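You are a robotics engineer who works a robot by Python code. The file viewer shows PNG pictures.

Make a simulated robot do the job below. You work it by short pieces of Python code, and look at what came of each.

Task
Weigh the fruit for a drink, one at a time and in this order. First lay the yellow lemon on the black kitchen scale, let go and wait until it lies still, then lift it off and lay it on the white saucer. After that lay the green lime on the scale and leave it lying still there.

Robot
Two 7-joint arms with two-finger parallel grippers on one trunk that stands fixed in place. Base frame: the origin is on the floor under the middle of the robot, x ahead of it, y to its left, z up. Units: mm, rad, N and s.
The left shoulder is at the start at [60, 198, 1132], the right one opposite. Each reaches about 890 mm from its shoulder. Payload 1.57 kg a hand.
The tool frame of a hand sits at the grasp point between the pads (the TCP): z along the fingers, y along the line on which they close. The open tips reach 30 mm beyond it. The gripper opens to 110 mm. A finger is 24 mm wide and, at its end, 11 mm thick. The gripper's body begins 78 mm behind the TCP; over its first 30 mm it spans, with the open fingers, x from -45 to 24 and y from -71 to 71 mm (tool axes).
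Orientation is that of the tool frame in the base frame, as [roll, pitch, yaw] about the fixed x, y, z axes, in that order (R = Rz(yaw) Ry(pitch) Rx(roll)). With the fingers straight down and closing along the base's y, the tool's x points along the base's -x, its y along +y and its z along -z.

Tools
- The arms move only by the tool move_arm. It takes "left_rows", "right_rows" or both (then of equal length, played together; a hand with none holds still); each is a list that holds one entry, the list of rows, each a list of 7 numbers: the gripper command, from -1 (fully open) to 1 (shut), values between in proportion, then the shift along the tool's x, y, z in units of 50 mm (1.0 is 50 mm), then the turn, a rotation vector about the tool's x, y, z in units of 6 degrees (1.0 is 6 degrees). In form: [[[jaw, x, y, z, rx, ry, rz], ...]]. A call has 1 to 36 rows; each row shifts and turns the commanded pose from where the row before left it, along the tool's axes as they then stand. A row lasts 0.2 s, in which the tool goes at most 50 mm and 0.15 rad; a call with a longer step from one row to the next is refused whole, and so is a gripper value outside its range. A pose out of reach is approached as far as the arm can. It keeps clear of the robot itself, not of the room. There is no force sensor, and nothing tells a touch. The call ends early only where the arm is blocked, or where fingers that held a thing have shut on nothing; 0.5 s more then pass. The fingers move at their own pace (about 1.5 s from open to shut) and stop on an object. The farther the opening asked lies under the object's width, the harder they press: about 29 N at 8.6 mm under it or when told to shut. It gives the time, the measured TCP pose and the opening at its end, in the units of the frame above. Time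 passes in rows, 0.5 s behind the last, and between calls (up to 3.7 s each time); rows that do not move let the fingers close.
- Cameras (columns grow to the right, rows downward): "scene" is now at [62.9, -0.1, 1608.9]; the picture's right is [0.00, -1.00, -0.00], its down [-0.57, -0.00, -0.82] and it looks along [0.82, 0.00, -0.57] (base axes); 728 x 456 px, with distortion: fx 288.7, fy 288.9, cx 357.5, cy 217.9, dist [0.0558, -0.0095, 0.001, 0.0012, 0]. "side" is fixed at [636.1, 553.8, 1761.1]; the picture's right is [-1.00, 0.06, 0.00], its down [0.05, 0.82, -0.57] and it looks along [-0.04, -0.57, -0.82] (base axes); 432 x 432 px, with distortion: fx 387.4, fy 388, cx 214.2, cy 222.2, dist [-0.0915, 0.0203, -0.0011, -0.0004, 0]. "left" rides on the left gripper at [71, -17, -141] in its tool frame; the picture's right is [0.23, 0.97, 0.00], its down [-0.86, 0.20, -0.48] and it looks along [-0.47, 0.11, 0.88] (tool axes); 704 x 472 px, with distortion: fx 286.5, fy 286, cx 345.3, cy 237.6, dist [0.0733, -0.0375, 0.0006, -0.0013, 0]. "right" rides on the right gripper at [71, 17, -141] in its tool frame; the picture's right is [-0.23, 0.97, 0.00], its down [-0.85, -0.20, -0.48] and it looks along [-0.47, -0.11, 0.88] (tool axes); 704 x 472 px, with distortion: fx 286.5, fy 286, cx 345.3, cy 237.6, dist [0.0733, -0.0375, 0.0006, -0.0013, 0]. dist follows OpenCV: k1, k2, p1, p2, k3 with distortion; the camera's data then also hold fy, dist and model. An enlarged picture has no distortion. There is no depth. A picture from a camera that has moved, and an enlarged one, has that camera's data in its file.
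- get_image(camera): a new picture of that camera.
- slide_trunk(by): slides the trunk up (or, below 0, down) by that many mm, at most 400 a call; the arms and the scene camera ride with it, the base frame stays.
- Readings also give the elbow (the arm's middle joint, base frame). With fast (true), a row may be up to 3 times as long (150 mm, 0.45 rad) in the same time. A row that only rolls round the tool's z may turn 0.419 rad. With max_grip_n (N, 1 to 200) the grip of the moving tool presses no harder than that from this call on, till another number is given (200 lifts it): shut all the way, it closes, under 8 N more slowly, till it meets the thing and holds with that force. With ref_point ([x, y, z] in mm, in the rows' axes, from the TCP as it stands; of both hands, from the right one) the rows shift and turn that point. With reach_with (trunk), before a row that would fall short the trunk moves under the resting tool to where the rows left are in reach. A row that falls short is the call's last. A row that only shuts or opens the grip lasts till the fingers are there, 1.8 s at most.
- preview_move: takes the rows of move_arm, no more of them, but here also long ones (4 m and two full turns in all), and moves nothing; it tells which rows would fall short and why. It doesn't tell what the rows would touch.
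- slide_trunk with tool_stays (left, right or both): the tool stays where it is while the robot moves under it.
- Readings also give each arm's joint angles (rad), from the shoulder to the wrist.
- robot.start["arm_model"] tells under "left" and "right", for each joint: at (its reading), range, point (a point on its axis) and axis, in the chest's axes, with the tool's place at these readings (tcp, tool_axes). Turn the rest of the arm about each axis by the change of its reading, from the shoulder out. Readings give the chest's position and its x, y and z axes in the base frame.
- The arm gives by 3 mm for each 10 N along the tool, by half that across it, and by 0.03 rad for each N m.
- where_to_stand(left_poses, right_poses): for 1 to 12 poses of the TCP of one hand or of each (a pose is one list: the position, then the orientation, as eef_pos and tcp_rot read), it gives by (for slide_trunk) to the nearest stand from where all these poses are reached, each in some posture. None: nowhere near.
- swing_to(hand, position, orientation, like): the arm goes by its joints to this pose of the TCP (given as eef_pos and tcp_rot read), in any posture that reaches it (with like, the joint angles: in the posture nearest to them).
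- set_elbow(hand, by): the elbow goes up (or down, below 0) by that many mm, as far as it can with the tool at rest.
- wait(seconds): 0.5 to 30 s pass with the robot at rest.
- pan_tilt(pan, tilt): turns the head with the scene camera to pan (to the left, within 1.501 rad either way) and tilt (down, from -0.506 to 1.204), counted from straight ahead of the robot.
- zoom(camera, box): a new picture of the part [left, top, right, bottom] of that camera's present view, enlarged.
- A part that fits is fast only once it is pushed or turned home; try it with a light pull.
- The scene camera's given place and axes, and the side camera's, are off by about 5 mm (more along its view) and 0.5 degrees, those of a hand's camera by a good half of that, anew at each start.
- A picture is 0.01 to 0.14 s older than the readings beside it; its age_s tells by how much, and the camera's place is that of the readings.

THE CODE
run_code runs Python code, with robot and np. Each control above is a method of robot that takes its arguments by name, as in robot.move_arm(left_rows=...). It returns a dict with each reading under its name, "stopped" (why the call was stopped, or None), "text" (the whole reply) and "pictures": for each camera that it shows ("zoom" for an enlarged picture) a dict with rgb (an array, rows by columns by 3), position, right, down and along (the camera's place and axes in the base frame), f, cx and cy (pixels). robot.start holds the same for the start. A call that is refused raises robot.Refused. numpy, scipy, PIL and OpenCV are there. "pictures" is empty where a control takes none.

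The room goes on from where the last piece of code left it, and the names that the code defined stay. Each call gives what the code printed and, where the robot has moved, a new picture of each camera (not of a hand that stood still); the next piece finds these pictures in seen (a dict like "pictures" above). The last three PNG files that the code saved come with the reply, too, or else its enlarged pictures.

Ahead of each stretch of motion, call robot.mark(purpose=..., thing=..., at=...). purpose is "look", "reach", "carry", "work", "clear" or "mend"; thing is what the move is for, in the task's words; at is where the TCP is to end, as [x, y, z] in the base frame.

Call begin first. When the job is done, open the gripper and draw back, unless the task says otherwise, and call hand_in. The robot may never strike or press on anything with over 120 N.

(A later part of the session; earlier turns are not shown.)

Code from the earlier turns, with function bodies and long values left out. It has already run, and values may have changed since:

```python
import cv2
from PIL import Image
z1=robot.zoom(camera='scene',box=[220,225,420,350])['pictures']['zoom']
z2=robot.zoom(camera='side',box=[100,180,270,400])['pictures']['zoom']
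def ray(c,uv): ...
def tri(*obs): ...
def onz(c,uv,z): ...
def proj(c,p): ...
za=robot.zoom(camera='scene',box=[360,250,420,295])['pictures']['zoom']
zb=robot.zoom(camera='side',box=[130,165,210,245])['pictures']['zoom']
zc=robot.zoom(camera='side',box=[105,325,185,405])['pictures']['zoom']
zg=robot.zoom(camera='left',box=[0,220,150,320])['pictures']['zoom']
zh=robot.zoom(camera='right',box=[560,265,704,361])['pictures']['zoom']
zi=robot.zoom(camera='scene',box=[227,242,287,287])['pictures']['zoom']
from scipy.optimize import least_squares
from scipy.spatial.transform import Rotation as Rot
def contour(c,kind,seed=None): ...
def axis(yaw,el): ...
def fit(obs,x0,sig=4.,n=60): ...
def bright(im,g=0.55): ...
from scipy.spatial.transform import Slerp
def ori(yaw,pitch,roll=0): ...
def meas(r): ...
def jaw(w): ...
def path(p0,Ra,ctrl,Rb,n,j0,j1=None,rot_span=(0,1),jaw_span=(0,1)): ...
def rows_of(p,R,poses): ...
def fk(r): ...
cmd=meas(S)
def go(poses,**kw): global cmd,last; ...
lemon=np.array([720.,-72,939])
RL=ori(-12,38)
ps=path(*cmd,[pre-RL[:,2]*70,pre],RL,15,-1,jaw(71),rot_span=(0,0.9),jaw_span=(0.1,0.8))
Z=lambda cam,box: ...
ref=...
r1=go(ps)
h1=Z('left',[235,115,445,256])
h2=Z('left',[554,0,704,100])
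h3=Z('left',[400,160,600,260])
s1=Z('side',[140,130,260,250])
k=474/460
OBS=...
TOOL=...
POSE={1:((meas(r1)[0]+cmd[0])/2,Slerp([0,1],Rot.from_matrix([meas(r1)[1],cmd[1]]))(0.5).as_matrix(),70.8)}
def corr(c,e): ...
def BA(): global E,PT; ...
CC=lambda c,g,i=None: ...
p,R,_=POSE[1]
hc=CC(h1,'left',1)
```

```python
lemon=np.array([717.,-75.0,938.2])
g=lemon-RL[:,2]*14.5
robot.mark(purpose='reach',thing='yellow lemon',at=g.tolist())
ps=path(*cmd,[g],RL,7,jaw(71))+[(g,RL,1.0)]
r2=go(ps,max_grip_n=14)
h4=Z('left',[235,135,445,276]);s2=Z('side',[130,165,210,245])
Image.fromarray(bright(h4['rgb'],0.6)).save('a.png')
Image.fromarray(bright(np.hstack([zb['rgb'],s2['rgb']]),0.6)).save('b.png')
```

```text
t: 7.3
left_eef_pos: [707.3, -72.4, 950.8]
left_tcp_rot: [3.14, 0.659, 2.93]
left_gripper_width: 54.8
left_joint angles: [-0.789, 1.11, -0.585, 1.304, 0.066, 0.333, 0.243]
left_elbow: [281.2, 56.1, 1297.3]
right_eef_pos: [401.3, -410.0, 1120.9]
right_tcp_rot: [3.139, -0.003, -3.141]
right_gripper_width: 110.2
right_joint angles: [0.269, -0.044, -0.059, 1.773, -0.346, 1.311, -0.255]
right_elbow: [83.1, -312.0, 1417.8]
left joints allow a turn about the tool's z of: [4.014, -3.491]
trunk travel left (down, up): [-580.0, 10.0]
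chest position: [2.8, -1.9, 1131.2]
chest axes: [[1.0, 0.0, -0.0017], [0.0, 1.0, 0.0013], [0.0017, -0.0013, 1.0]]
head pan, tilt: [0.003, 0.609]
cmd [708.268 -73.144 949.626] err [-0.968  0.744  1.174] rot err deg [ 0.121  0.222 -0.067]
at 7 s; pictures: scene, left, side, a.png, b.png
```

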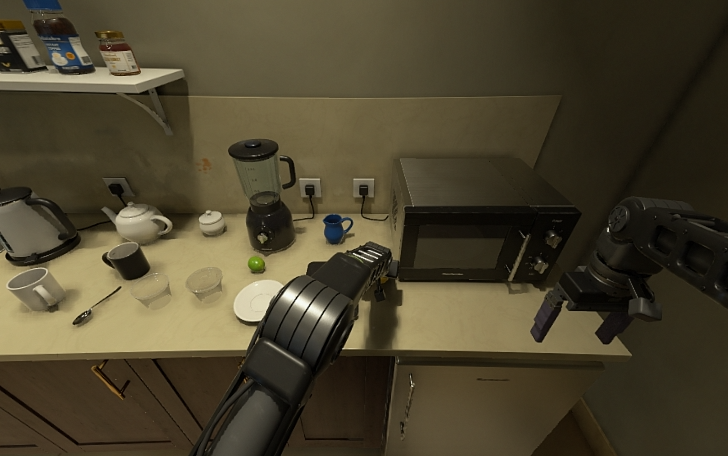

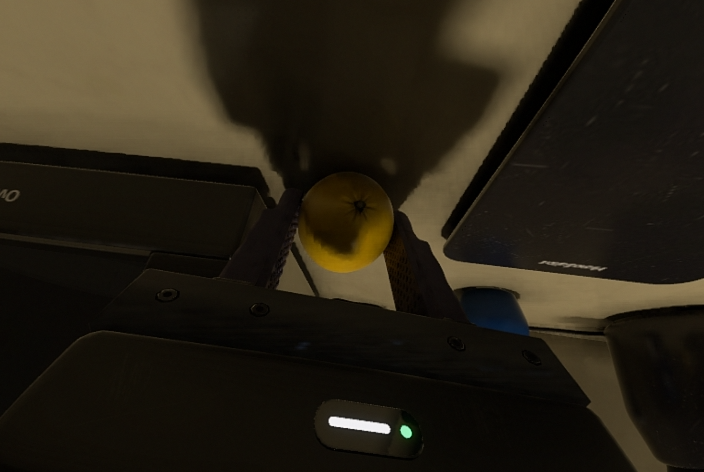

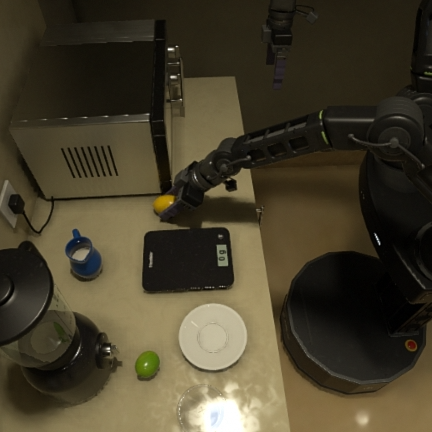

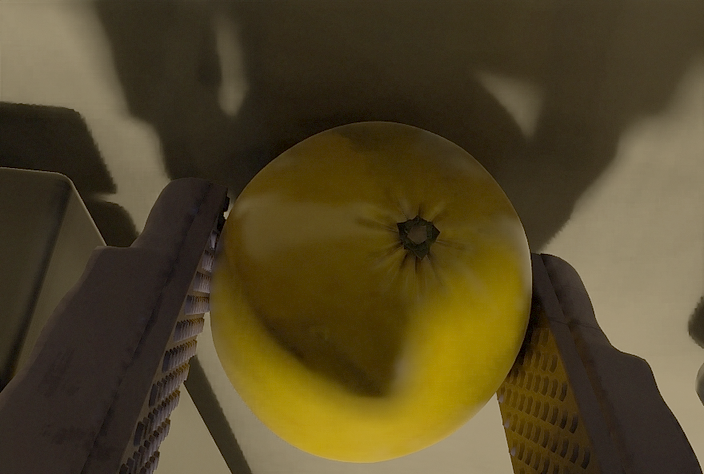

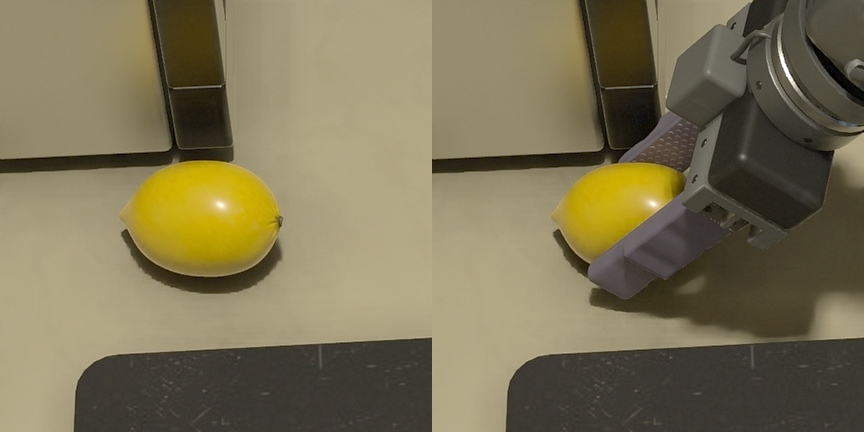

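```python
c=CC(z2,'side');print([onz(c,uv,928.2) for uv in [(139,98),(301,90),(312,205),(134,213)]])
RS=ori(-8,38)
lemS=np.array([680.,81,938.2+18.4]);gS=lemS-RS[:,2]*14.5
robot.mark(purpose='carry',thing='yellow lemon',at=gS.tolist())
ps=path(*cmd,[g+[-18,10,72],gS+[0,-5,62],gS+[0,0,2]],RS,12,1.0,rot_span=(0.25,0.8))+[(gS+[0,0,0.7],RS,1.0),(gS,RS,1.0)]
print(np.array([p[0] for p in ps]).round())
r3=go(ps)
h5=Z('left',[235,135,445,276]);s3=Z('side',[135,205,245,315])
Image.fromarray(bright(h5['rgb'],0.6)).save('a.png')
Image.fromarray(bright(s3['rgb'],0.6)).resize((864,864)).save('b.png')
```

```text
[array([779.8,  -4.1, 928.2]), array([562.4,  -2.9, 928.2]), array([563.5, 166.3, 928.2]), array([779.6, 162.9, 928.2])]
[[ 707.  -73.  953.]
 [ 704.  -70.  964.]
 [ 700.  -64.  981.]
 [ 694.  -52. 1001.]
 [ 687.  -30. 1017.]
 [ 682.   -2. 1025.]
 [ 678.   28. 1026.]
 [ 674.   55. 1018.]
 [ 672.   72. 1002.]
 [ 671.   80.  985.]
 [ 671.   82.  974.]
 [ 671.   82.  970.]
 [ 671.   82.  969.]
 [ 671.   82.  968.]]
t: 10.6
left_eef_pos: [671.4, 82.0, 969.6]
left_tcp_rot: [3.14, 0.659, 3.001]
left_gripper_width: 54.6
left_joint angles: [-0.663, 0.759, -0.583, 1.73, -0.003, 0.155, 0.077]
left_elbow: [256.0, 149.9, 1366.8]
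right_eef_pos: [401.2, -409.9, 1121.0]
right_tcp_rot: [3.139, -0.003, -3.141]
right_gripper_width: 110.2
right_joint angles: [0.269, -0.044, -0.059, 1.773, -0.346, 1.311, -0.257]
right_elbow: [83.1, -312.0, 1417.8]
left joints allow a turn about the tool's z of: [4.014, -4.014]
trunk travel left (down, up): [-580.0, 10.0]
chest position: [2.7, -1.5, 1131.2]
chest axes: [[1.0, 0.0, -0.0016], [0.0, 1.0, 0.0009], [0.0016, -0.0009, 1.0]]
head pan, tilt: [0.003, 0.609]
cmd [671.16   82.242 968.026] err [ 0.24  -0.242  1.574] rot err deg [0.105 0.23  0.001]
at 11 s; pictures: scene, left, side, a.png, b.png
```

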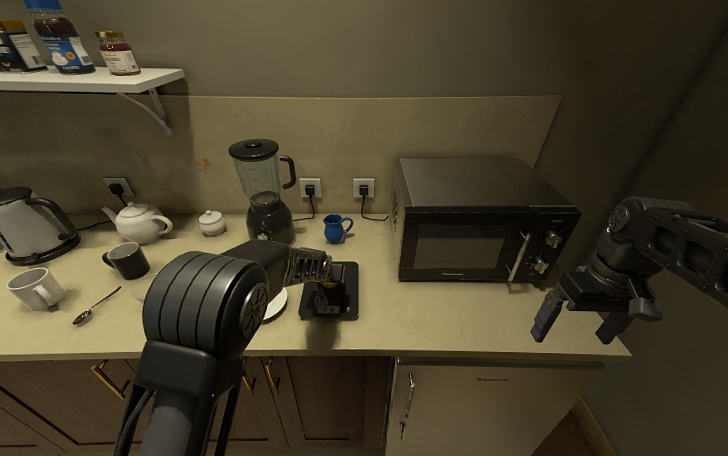

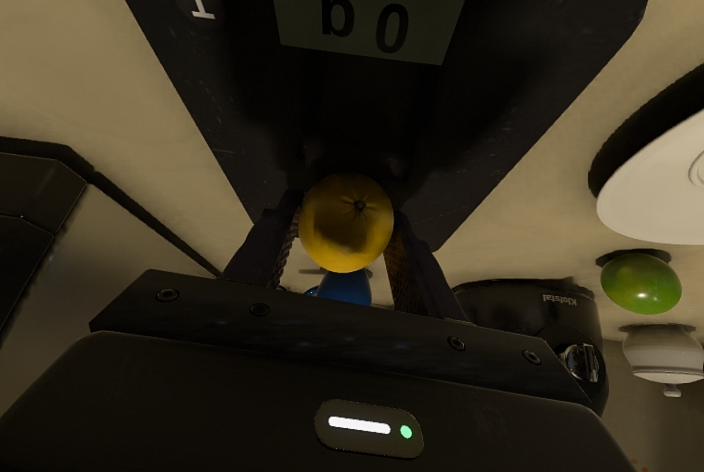

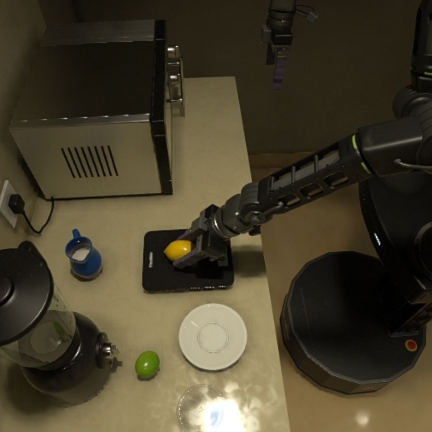

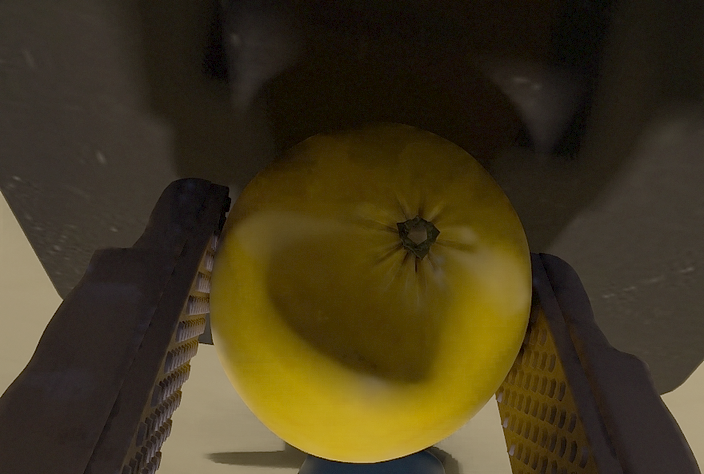

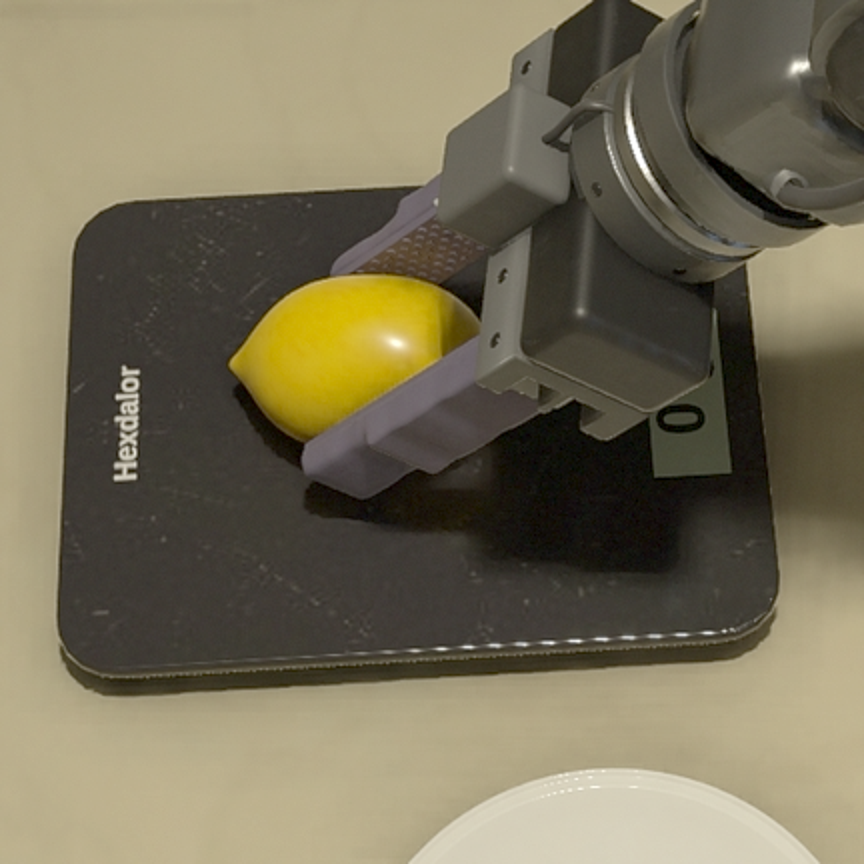

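```python
L3=seen['left']
h6=Z('left',[170,0,490,110]);h7=Z('left',[560,230,704,327]);h8=Z('left',[500,90,704,250]);h9=Z('left',[520,300,670,400])
Image.fromarray(bright(h6['rgb'],0.5)).resize((1408,948)).save('a.png')
Image.fromarray(bright(np.vstack([h7['rgb'],h9['rgb']]),0.6)).save('b.png')
Image.fromarray(bright(h8['rgb'],0.8)).save('c.png')
print(proj(CC(h6,'left'),PT['dfr'])*2,proj(CC(h6,'left'),PT['T'])*2)
print(fk(r2)[0],fk(r3)[0])
```

```text
[491.773 335.685] [159.767 214.278]
[707.985 -73.76  952.886] [670.925  81.079 970.848]
at 11 s; pictures: a.png, b.png, c.png
```

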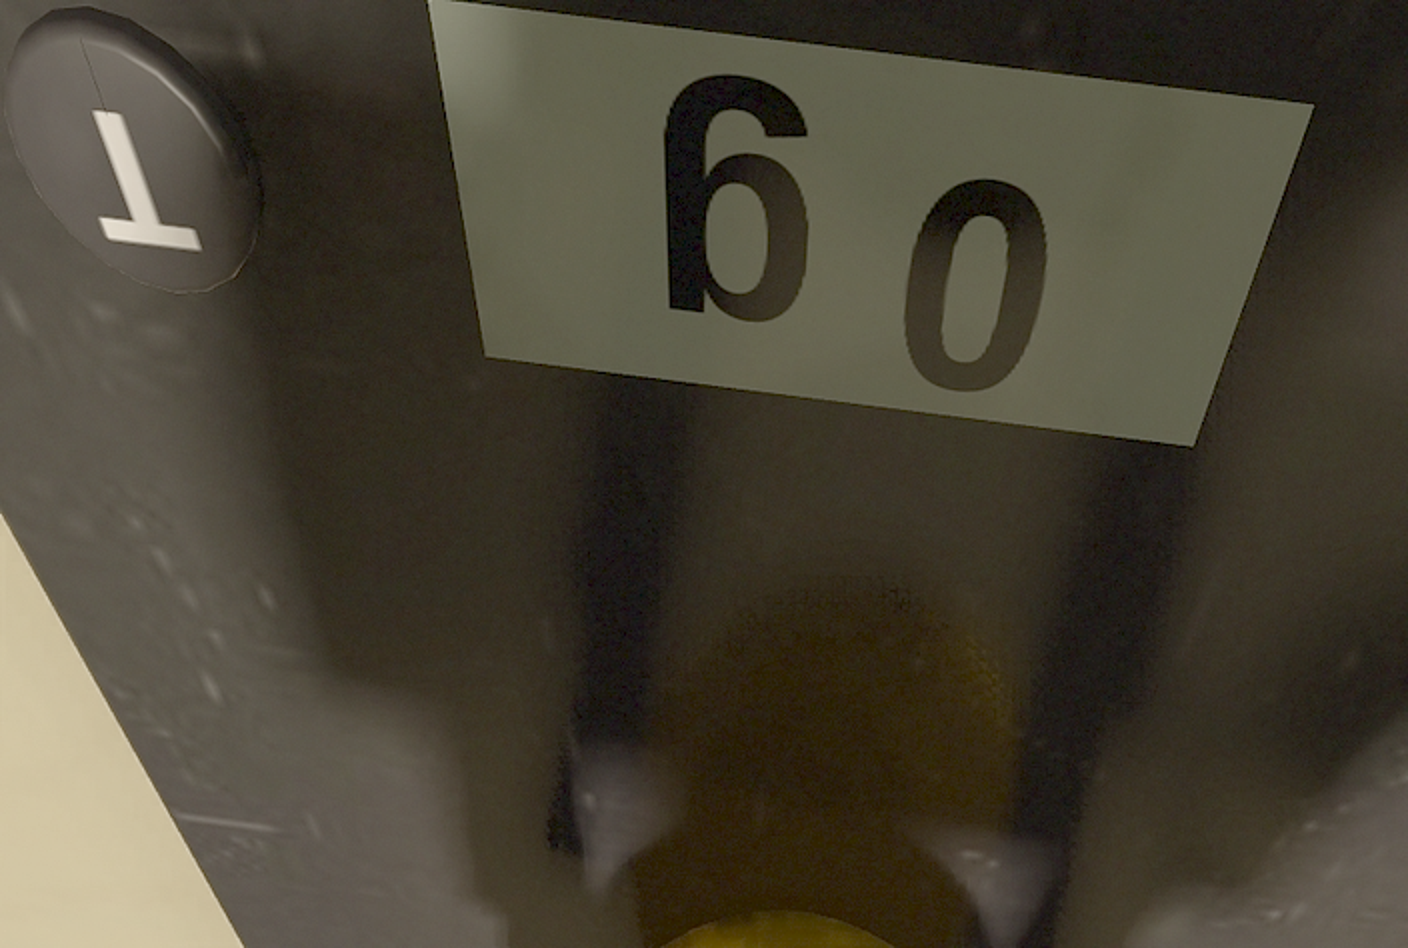

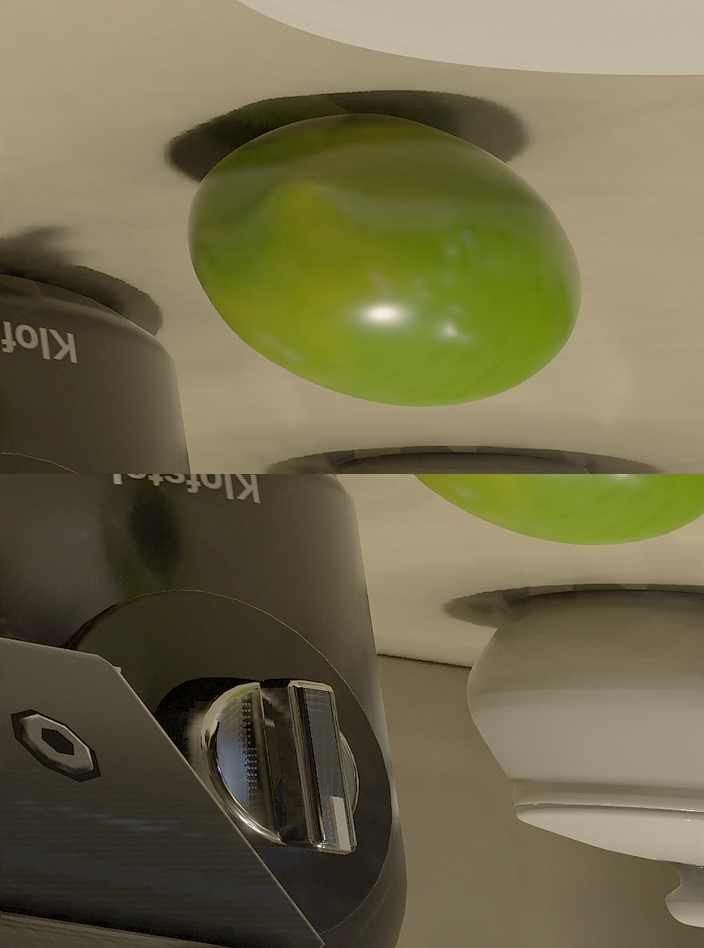

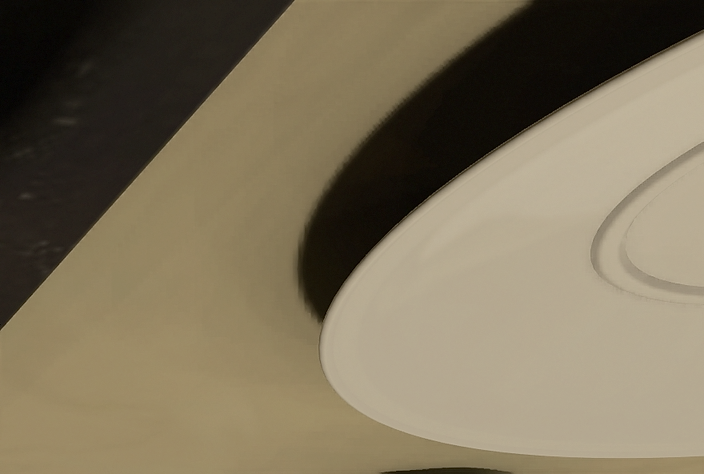

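```python
OBS['dfr'].append(('left',3,h6,(242.5,178)));OBS['T'].append(('left',3,h6,(75,117)))
OBS['dfl']=[('left',3,h6,(597,223)),('side',0,s3,(327,238.5)),('scene',0,z1,(357,295))]
OBS['dnl']=[('left',3,h6,(657,52)),('side',0,s3,(365.5,236.5)),('scene',0,z1,(354,321))]
BA()
xl=fit([(CC(c,g_,i),contour(c,'lemon')) for c,g_,i in ((za,'scene',0),(zb,'side',0),(zg,'left',0),(h1,'left',1))],[721,-74,937,-0.2,0,38,28],sig=1)
lem_pts=np.array([(375,123),(310,138),(255,175),(222,225),(210,290),(222,355),(260,420),(310,452),(365,461),(440,441),(495,395),(527,325),(531,270),(515,205),(480,163),(430,132)],float)
xh=fit([(CC(h5,'left',3),lem_pts),(CC(s3,'side'),np.array([(245,343),(280,297),(330,276),(390,274),(440,289),(472,320),(245,387),(270,420),(300,438)])/2)],[680,81,957,-0.2,-.1,38,28],sig=1)
lime_pts=np.array([(355,113),(270,131),(205,177),(188,235),(205,295),(260,358),(340,396),(420,406),(505,392),(562,350),(580,290),(560,220),(505,163),(430,125)],float)
xg=fit([(CC(zi,'scene'),contour(zi,'lime')),(CC(zc,'side'),contour(zc,'lime')),(CC(h7,'left',3),lime_pts)],[763,337,932,1.0,0,29,23],sig=1)
def circ(obs,x0):
    def res(x):
        out=[]
        for c,pts in obs:
            for uv in pts:
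                o,d=ray(c,uv);q=o+d*(x[2]-o[2])/d[2];out.append(np.linalg.norm(q[:2]-x[:2])-x[3])
        return out
    s=least_squares(res,x0);print(s.x.round(1),np.std(s.fun).round(2))
a_,b_,c_=CC(ref['sd_saucer'],'side'),CC(ref['l_saucer'],'left',0),CC(h8,'left',3)
circ([(a_,[(48,210),(388,208),(218,41),(218,379)]),(b_,[(120,245),(574,245),(340,55),(350,443)]),(c_,[(319,350),(400,222),(550,118),(700,34),(400,428),(620,457)]),(CC(z1,'scene'),[(52,298),(243,250),(170,199),(120,348)])],[620,280,925,75])
circ([(a_,[(149,213),(287,213),(218,146),(218,281)]),(b_,[(262,238),(441,240),(350,162),(352,317)]),(c_,[(625,248),(700,286),(690,179),(650,275)])],[620,280,915,30])
circ([(a_,[(141,213),(296,213),(218,136),(218,290)]),(b_,[(248,238),(454,240),(350,152),(352,327)]),(c_,[(590,255),(700,140),(660,300)])],[620,280,915,34])
print('knob',tri((CC(h9,'left',3),(340,376)),(CC(zc,'side'),(67,122))),tri((CC(h9,'left',3),(315,210)),(CC(zc,'side'),(88,143))))
print('lime stem',onz(CC(zc,'side'),(192,270),935))
```

```text
stem [680.8 -65.2 945. ]
dfr [596.8  50.3 928.3]
dnr [572.7  50.3 928.4]
T [589.   25.6 930.8]
logo [760.2  81.  928.4]
mw1 [ 706.1 -130.1  924.9]
mw2 [ 734.4 -131.5  924.1]
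ring [620.3 280.3 915.2]
dfl [596.8 110.6 928.6]
dnl [572.9 110.4 928.2]
scene [ 1.   0.4 -2.5] [ 0.01  0.09 -0.12]
side [0.6 0.2 1.5] [0.08 0.1  0.16]
left [ 1.7 -3.4 -0.2] [ 0.2  -0.12  0.11]
right [ 0.9 -0.5 -1.7] [ 0.05  0.26 -0.1 ]
('left', 0) [-0.2  0.  -0.1] [ 0.   -0.04 -0.02]
('left', 1) [ 0.1 -0.   0.4] [ 0.04 -0.03  0.04]
('left', 3) [ 0.4 -0.5 -0.3] [0.04 0.02 0.02]
finger [11.072  1.212 29.44 ] rms 0.4123444624554264 max 1.7236771753233673
centre [717.  -75.2 938.4] yaw,el [-14.   -7.4] a,b [38.3 28.3] offs [ 0.3 -0.   0.1 -2.2  0.2  0.2 -0.  -0.5 -0.1  0.8  0.3 -0.2] rms 0.55
centre [682.9  80.9 956.1] yaw,el [-7.1 -2.2] a,b [38.1 28.2] offs [ 0.6 -0.6  0.3 -0.6  0.6 -0.3] rms 0.29
centre [760.8 333.7 933.9] yaw,el [59.2 15.5] a,b [28.1 23.5] offs [-0.2 -0.3  0.1 -1.  -1.   0.2  3.1  3.1 -0.3] rms 0.49
[620.6 280.2 930.2  74.5] 0.49
[620.2 280.7 917.   30.3] 0.44
[620.5 280.3 916.6  34.6] 0.26
knob (array([ 812.1,  320.7, 1011.2]), [0.0, 0.0]) (array([810.3, 320.1, 980.6]), [0.3, 0.3])
lime stem [776.  358.7 935. ]
at 11 s; pictures: none, as the robot has not moved
```

```python
gS=gS+[0,0,-1.3]
robot.mark(purpose='carry',thing='yellow lemon',at=gS.tolist())
r4=go([(gS,RS,1.0)])
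```

```text
t: 11.2
left_eef_pos: [670.2, 81.6, 969.4]
left_tcp_rot: [3.139, 0.662, 3.001]
left_gripper_width: 54.6
left_joint angles: [-0.665, 0.759, -0.585, 1.733, -0.002, 0.15, 0.079]
left_elbow: [256.1, 146.3, 1365.8]
right_eef_pos: [401.2, -409.8, 1121.0]
right_tcp_rot: [3.139, -0.003, -3.141]
right_gripper_width: 110.2
right_joint angles: [0.269, -0.044, -0.059, 1.773, -0.346, 1.311, -0.257]
right_elbow: [83.1, -312.0, 1417.8]
left joints allow a turn about the tool's z of: [4.014, -4.014]
trunk travel left (down, up): [-580.0, 10.0]
chest position: [2.7, -1.4, 1131.2]
chest axes: [[1.0, 0.0, -0.0016], [0.0, 1.0, 0.0008], [0.0016, -0.0008, 1.0]]
head pan, tilt: [0.003, 0.609]
cmd [671.16   82.242 966.726] err [-0.96  -0.642  2.674] rot err deg [0.126 0.053 0.036]
at 11 s; pictures: scene, side
```

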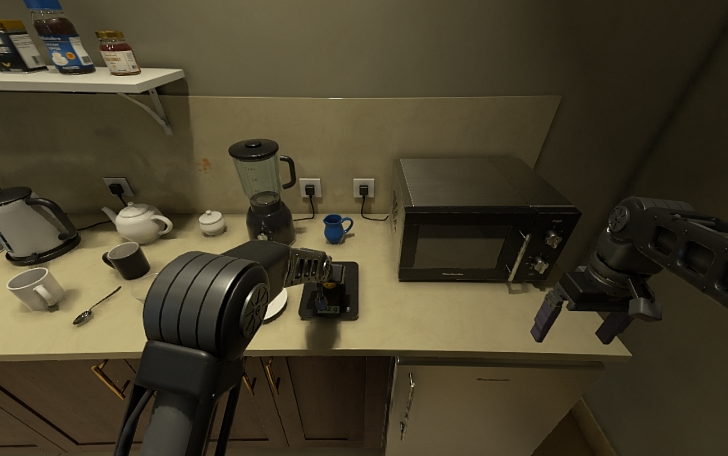

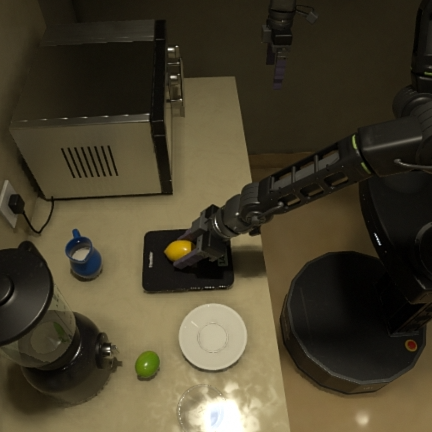

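```python
def disp(name='a.png'):
    im=robot.get_image(camera='left')['pictures']['left']
    Image.fromarray(bright(im['rgb'],0.6)[::-1,::-1]).save(name);return im
_=disp();print(fk(r4)[0])
```

```text
[670.831  81.23  970.807]
at 11 s; pictures: a.png
```

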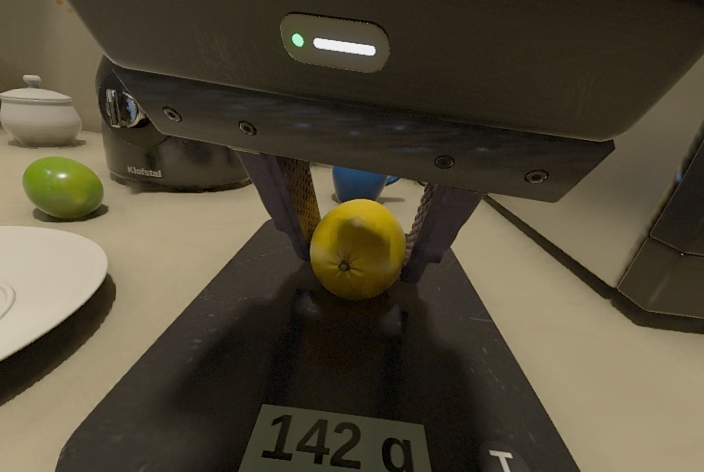

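```python
robot.mark(purpose='clear',thing='yellow lemon',at=gS.tolist())
r5=go([(gS,RS,jaw(100))])
i1=disp('a.png')
w=robot.wait(seconds=2.0)
i2=disp('b.png')
for i in(i1,i2):
    print(cv2.fitEllipse(contour(i,'lemon').astype(np.float32)))
```

```text
t: 12.7
left_eef_pos: [671.4, 80.6, 967.7]
left_tcp_rot: [3.138, 0.661, 2.999]
left_gripper_width: 99.5
left_joint angles: [-0.663, 0.763, -0.585, 1.733, -0.003, 0.152, 0.079]
left_elbow: [256.7, 146.0, 1362.6]
right_eef_pos: [401.3, -409.8, 1121.0]
right_tcp_rot: [3.139, -0.003, -3.141]
right_gripper_width: 110.2
right_joint angles: [0.269, -0.044, -0.059, 1.773, -0.346, 1.311, -0.257]
right_elbow: [83.1, -312.0, 1417.8]
left joints allow a turn about the tool's z of: [4.014, -4.014]
trunk travel left (down, up): [-580.0, 10.0]
chest position: [2.7, -1.4, 1131.2]
chest axes: [[1.0, 0.0, -0.0016], [0.0, 1.0, 0.0008], [0.0016, -0.0008, 1.0]]
head pan, tilt: [0.003, 0.609]
cmd [671.16   82.242 966.726] err [ 0.24  -1.642  0.974] rot err deg [ 0.179  0.103 -0.043]
((343.599853515625, 233.9460906982422), (75.44707489013672, 94.82861328125), 90.96526336669922)
((343.6123962402344, 233.90994262695312), (75.6314468383789, 94.021240234375), 91.28305053710938)
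at 15 s; pictures: scene, left, side, a.png, b.png
```

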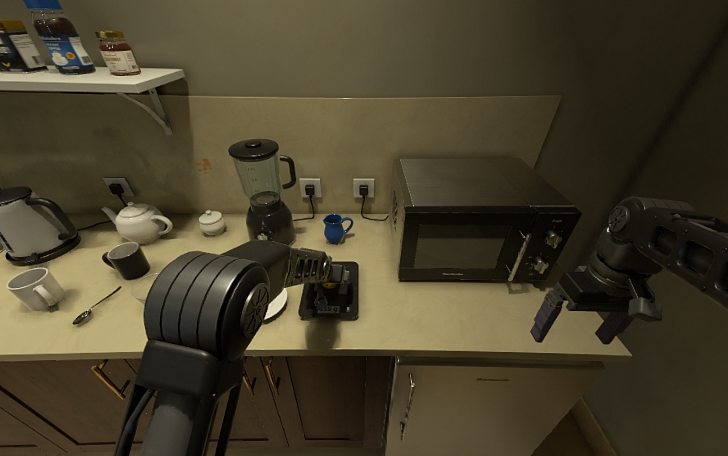

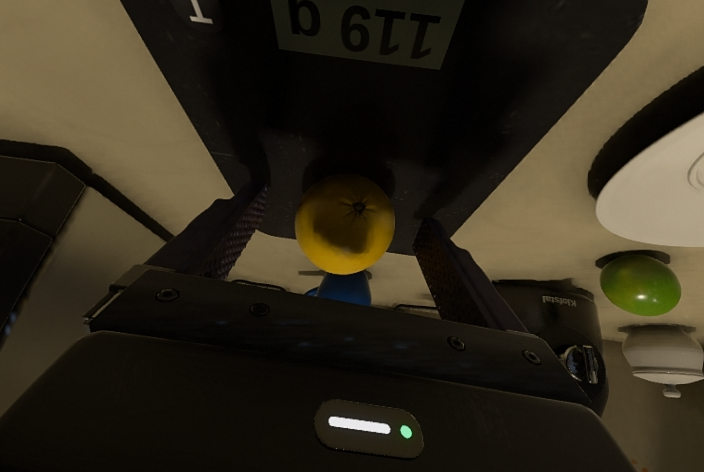

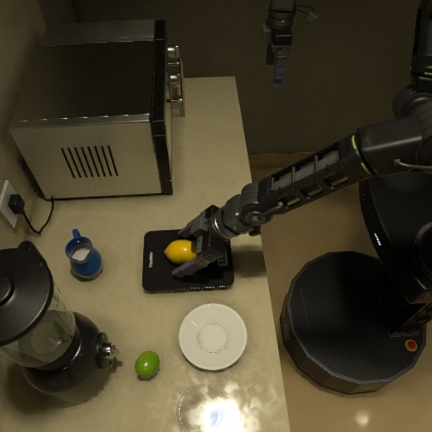

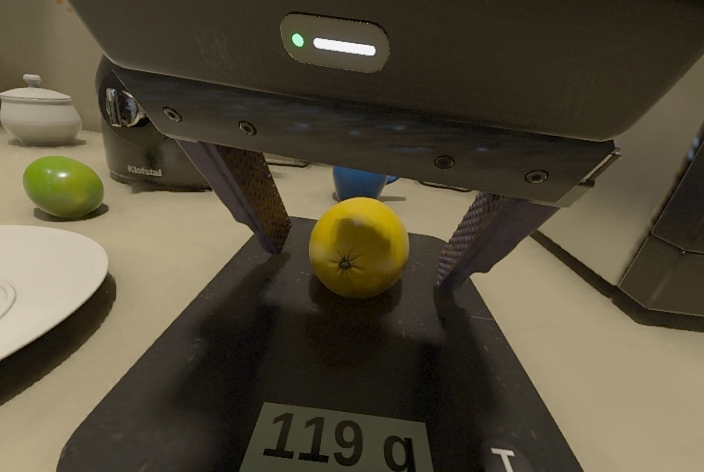

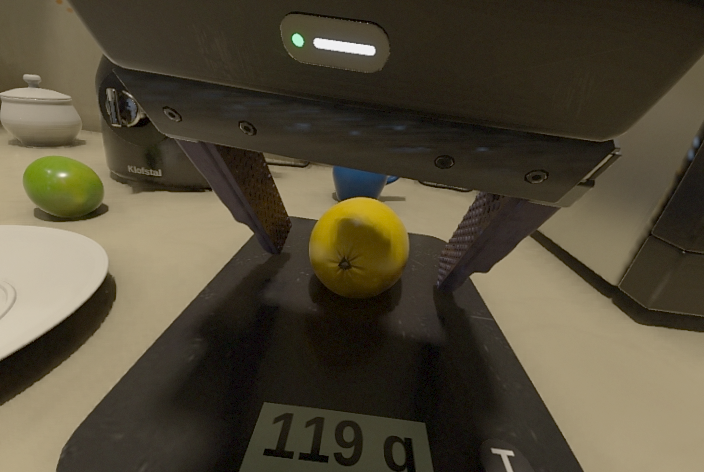

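```python
robot.mark(purpose='reach',thing='yellow lemon',at=gS.tolist())
r6=go([(gS,RS,1.0)],max_grip_n=14)
assert 51<r6['left_gripper_width']<58
RP=ori(12,38)
gP=np.array([620.5,280.3,0])-RP[:,2]*15;gP[2]=gS[2]-(928.2-916.5)-0.4
robot.mark(purpose='carry',thing='yellow lemon',at=gP.tolist())
ps=path(*cmd,[gS+[0,3,58],gP+[0,-4,68],gP+[0,0,2.5]],RP,12,1.0,rot_span=(0.15,0.85))+[(gP+[0,0,0.9],RP,1.0),(gP,RP,1.0)]
r7=go(ps)
print(fk(r6)[0]-gS,fk(r7)[0]-gP,fk(r4)[0]-gS)
i3=disp('a.png');s4=Z('side',[170,295,255,380])
Image.fromarray(bright(np.hstack([ref['sd_saucer']['rgb'],s4['rgb']]),0.7)).save('b.png')
```

```text
t: 17.3
left_eef_pos: [671.4, 80.4, 968.1]
left_tcp_rot: [3.138, 0.659, 2.999]
left_gripper_width: 54.9
left_joint angles: [-0.665, 0.761, -0.585, 1.731, -0.003, 0.155, 0.079]
left_elbow: [256.7, 146.0, 1362.6]
right_eef_pos: [401.3, -409.8, 1121.0]
right_tcp_rot: [3.139, -0.003, -3.141]
right_gripper_width: 110.2
right_joint angles: [0.269, -0.044, -0.059, 1.773, -0.346, 1.311, -0.257]
right_elbow: [83.1, -312.0, 1417.8]
left joints allow a turn about the tool's z of: [4.014, -4.014]
trunk travel left (down, up): [-580.0, 10.0]
chest position: [2.7, -1.5, 1131.1]
chest axes: [[1.0, 0.0, -0.0016], [0.0, 1.0, 0.0009], [0.0016, -0.0009, 1.0]]
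head pan, tilt: [0.003, 0.609]
cmd [671.16   82.242 966.726] err [ 0.24  -1.842  1.374] rot err deg [ 0.195  0.217 -0.044]
t: 19.8
left_eef_pos: [625.7, 226.5, 1019.1]
left_tcp_rot: [3.138, 0.66, -3.019]
left_gripper_width: 31.4
left_joint angles: [-0.792, 0.529, -0.902, 1.937, -0.065, 0.187, 0.168]
left_elbow: [203.5, 188.5, 1407.2]
right_eef_pos: [401.2, -408.0, 1121.3]
right_tcp_rot: [3.141, -0.003, -3.141]
right_gripper_width: 110.2
right_joint angles: [0.269, -0.044, -0.059, 1.773, -0.346, 1.311, -0.257]
right_elbow: [83.1, -312.0, 1417.8]
left joints allow a turn about the tool's z of: [4.014, -3.84]
trunk travel left (down, up): [-580.0, 10.0]
chest position: [1.3, -1.6, 1130.8]
chest axes: [[1.0, 0.0, -0.0014], [0.0, 1.0, 0.0005], [0.0014, -0.0005, 1.0]]
head pan, tilt: [0.003, 0.609]
stopped in row 8 (left hand): the held thing left the tool; the commanded pose is now the measured one
cmd [611.467 278.38  954.626] err [ 14.233 -51.88   64.474] rot err deg [ 0.13   0.209 -4.849]
[-0.787 -1.158  3.035] [ 13.097 -52.315  64.133] [-0.329 -1.013  4.08 ]
at 20 s; pictures: scene, left, side, a.png, b.png
```

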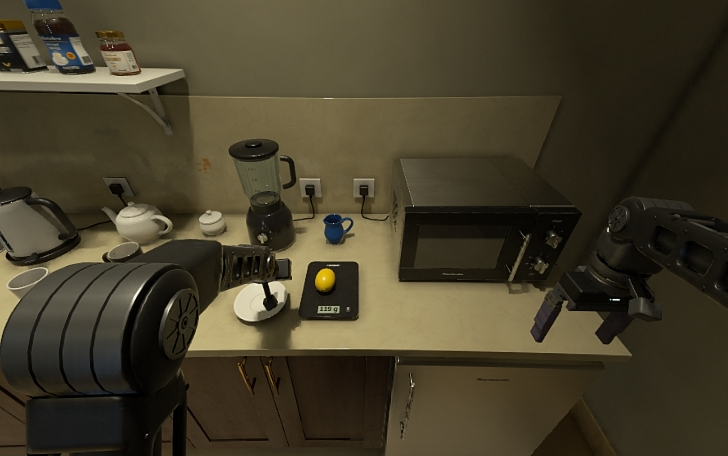

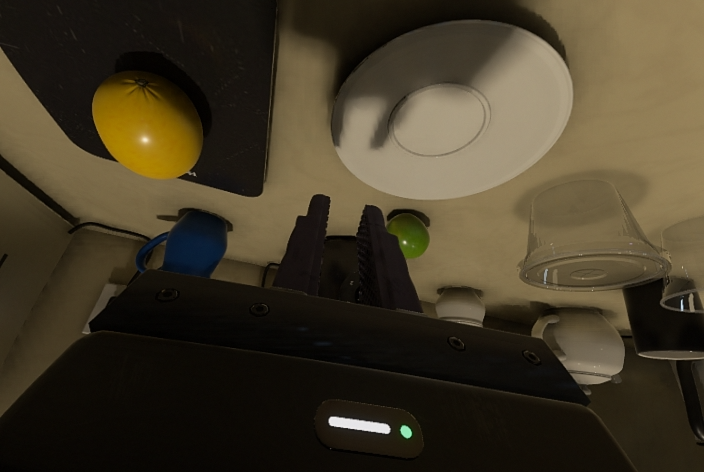

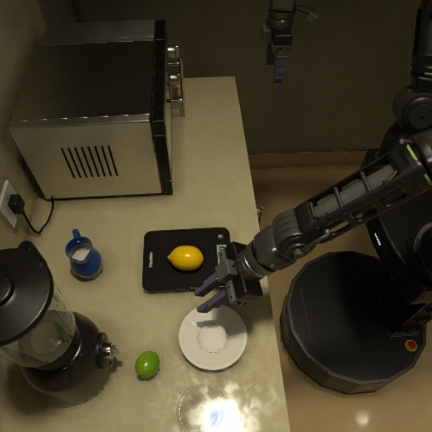

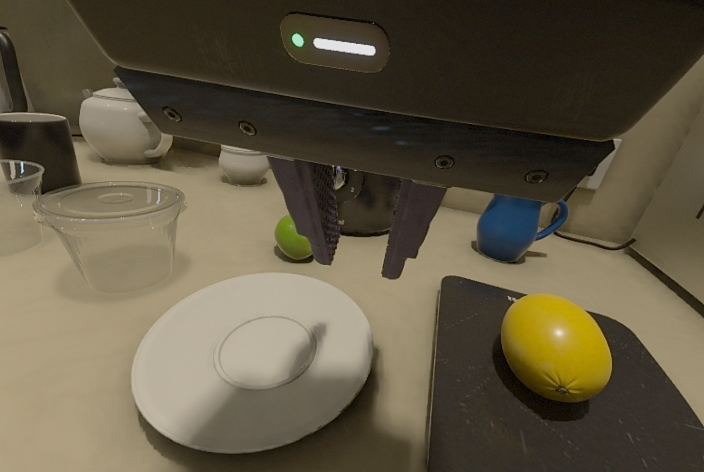

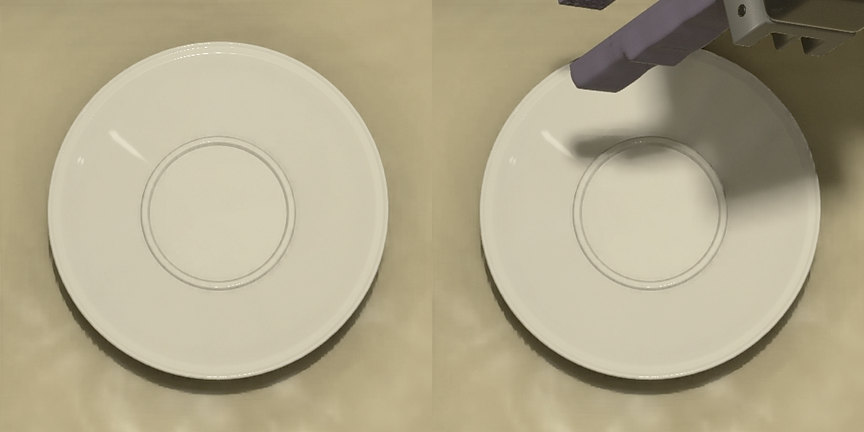

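```python
cmd=meas(r7)
m1=Z('scene',[295,260,355,298]);m2=Z('side',[148,222,222,296]);m3=Z('left',[60,55,240,195])
xl=fit([(CC(c,g_),contour(c,'lemon')) for c,g_ in ((m1,'scene'),(m2,'side'),(m3,'left'))],[665,95,957,-0.2,0,38,28],sig=1)
ims=[]
for c in (m1,m2,m3):
    im=bright(c['rgb'],0.7)
    for p in contour(c,'lemon').astype(int): im[p[1],p[0]]=(255,0,0)
    ims.append(np.pad(im,((0,0),(0,728-im.shape[1]),(0,0))))
Image.fromarray(np.vstack(ims)).save('a.png');print([i.shape for i in ims])
print(r6['pictures'].keys())
if 'left' in r6['pictures']: Image.fromarray(bright(r6['pictures']['left']['rgb'],0.6)).save('b.png')
if 'side' in r6['pictures']: Image.fromarray(bright(np.hstack([r['pictures']['side']['rgb'][205:305,135:245] for r in (r3,r6,r7)]),0.6)).resize((1320,400),Image.BICUBIC).save('c.png')
```

```text
centre [673.5  97.7 956. ] yaw,el [-12.9 -16.1] a,b [41.7 28.5] offs [ 0.1  0.1  0.7  1.2 -0.3 -1.1 -1.8  0.3  0.2] rms 1.16
[(453, 728, 3), (432, 728, 3), (474, 728, 3)]
dict_keys([])
at 21 s; pictures: a.png
```

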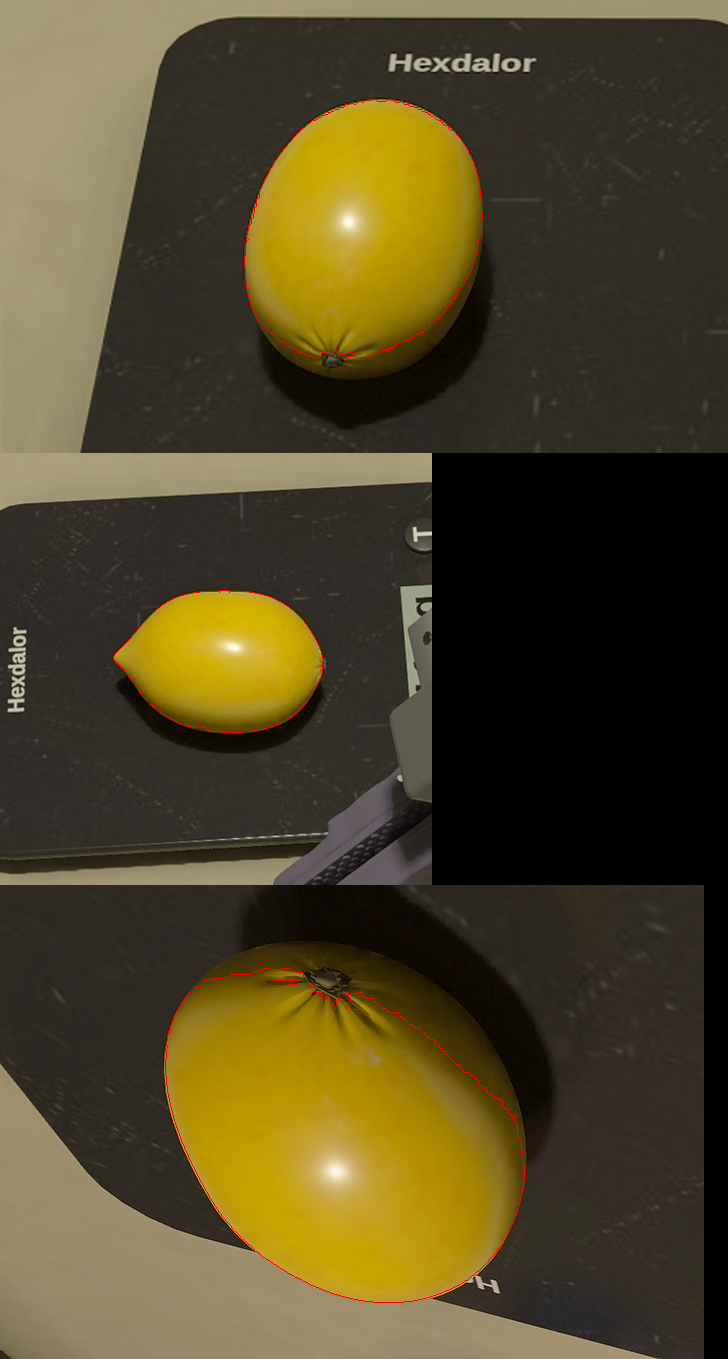

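```python
p1=np.array([(378,99),(320,116),(275,166),(250,220),(245,275),(258,326),(295,364),(355,379),(410,361),(450,320),(475,265),(483,205),(470,148),(430,109)],float)
c2=contour(m2,'lemon');c2=c2[c2[:,0]>135]
p3=np.array([(300,941),(240,951),(190,988),(165,1060),(180,1150),(220,1220),(290,1275),(385,1303),(470,1279),(515,1220),(524,1150),(495,1060),(440,995),(370,953)],float)-[0,885]
xl=fit([(CC(m1,'scene'),p1),(CC(m2,'side'),c2),(CC(m3,'left'),p3)],[665,95,957,-0.2,0,38,28],sig=1,n=14)
print('stem',tri((CC(m1,'scene'),(333,360)),(CC(m2,'side'),(324,664-453)),(CC(m3,'left'),(328,982-885))))
print('tip',onz(CC(m2,'side'),(114,658-453),960))
print('logo',tri((CC(m1,'scene'),(462,63)),(CC(m2,'side'),(17,670-453))),PT['logo'])
m4=Z('left',[60,55,240,195]);m5=Z('side',[135,205,245,315])
print(np.abs(cv2.blur(m4['rgb'],(5,5)).astype(int)-cv2.blur(m3['rgb'],(5,5))).max())
Image.fromarray(bright(np.hstack([ref['sd_scale']['rgb'],m5['rgb']]),0.7)).save('b.png')
_=disp('a.png')
```

```text
centre [671.3  97.4 955.1] yaw,el [-8.6 -2.1] a,b [40.1 29.1] offs [ 0.2  0.2  0.2 -0.4  0.3 -0.   0.1 -0.6 -0.1] rms 0.32
stem (array([631.8, 101.6, 954.1]), [0.4, 0.8, 1.0])
tip [716.7  95.8 960. ]
logo (array([760.7,  80.5, 927.7]), [0.0, 0.0]) [760.207  80.99  928.422]
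13
at 21 s; pictures: b.png, a.png
```

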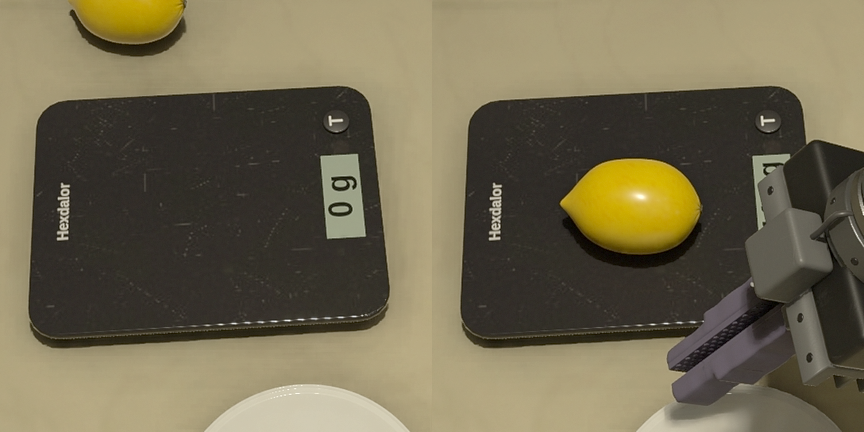

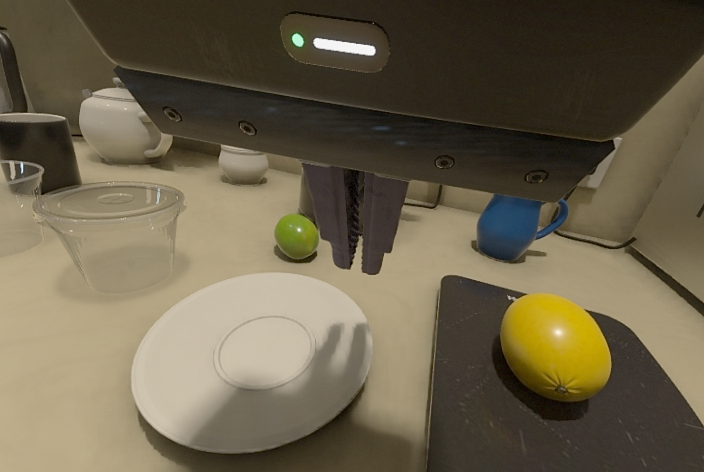

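```python
lem2=np.array([671.5,97.6,955.8]);RS2=ori(-6,38)
g2=lem2-RS2[:,2]*12+[0,0,-1]
j=jaw(84)
ps=path(*cmd,[g2-RS2[:,2]*85+[0,8,0],g2-RS2[:,2]*40,g2],RS2,13,j,rot_span=(0,0.6))
def clear(ps,cen,yaw,a,b,w):
    ax=axis(np.radians(yaw),0);M=np.eye(3)/b+np.outer(ax,ax)*(1/a-1/b)
    F=np.array([[x,s*(w/2+t),z] for x in(-12,0,12) for s in(-1,1) for t in(0,11) for z in np.arange(-60,31,10)])
    return np.array([((np.linalg.norm((p+F@R.T-cen)@M,axis=1)-1)*b).min() for p,R,_ in ps]).round()
cl=clear(ps,lem2,-6,41,29,84);print(cl,clear(ps,lem2,-6,41,29,40));print(np.array([p[0] for p in ps]).round())
assert cl.min()>7
robot.mark(purpose='mend',thing='yellow lemon',at=g2.tolist())
r8=go(ps+[(g2,RS2,1.0)],max_grip_n=25)
h10=Z('left',[235,135,445,276]);s5=Z('side',[148,222,222,296])
Image.fromarray(bright(h10['rgb'],0.6)).save('a.png')
Image.fromarray(bright(np.hstack([m2['rgb'],s5['rgb']]),0.6)).save('b.png')
```

```text
[54. 47. 38. 28. 20. 20. 23. 23. 16. 13. 13. 13. 13.] [74. 67. 56. 43. 30. 22. 18. 10. -2. -9. -9. -9. -9.]
[[ 625.  224. 1019.]
 [ 624.  216. 1020.]
 [ 623.  203. 1021.]
 [ 621.  186. 1023.]
 [ 620.  166. 1024.]
 [ 619.  144. 1024.]
 [ 620.  122. 1022.]
 [ 627.  106. 1012.]
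 [ 639.  102.  996.]
 [ 650.  100.  983.]
 [ 658.   99.  973.]
 [ 662.   99.  966.]
 [ 664.   98.  964.]]
t: 25.4
left_eef_pos: [664.6, 98.3, 963.1]
left_tcp_rot: [-3.139, 0.663, 3.037]
left_gripper_width: 51.9
left_joint angles: [-0.656, 0.745, -0.599, 1.775, -0.033, 0.117, 0.12]
left_elbow: [255.2, 150.1, 1368.8]
right_eef_pos: [401.3, -408.4, 1121.1]
right_tcp_rot: [3.139, -0.003, -3.141]
right_gripper_width: 110.2
right_joint angles: [0.269, -0.044, -0.059, 1.773, -0.346, 1.311, -0.257]
right_elbow: [83.1, -312.0, 1417.8]
left joints allow a turn about the tool's z of: [4.189, -4.014]
trunk travel left (down, up): [-580.0, 10.0]
chest position: [1.5, -1.9, 1130.7]
chest axes: [[1.0, 0.0, -0.0016], [0.0, 1.0, 0.0008], [0.0016, -0.0008, 1.0]]
head pan, tilt: [0.003, 0.609]
cmd [664.153  98.372 964.256] err [ 0.447 -0.072 -1.156] rot err deg [-0.115  0.025 -0.084]
at 25 s; pictures: scene, left, side, a.png, b.png
```

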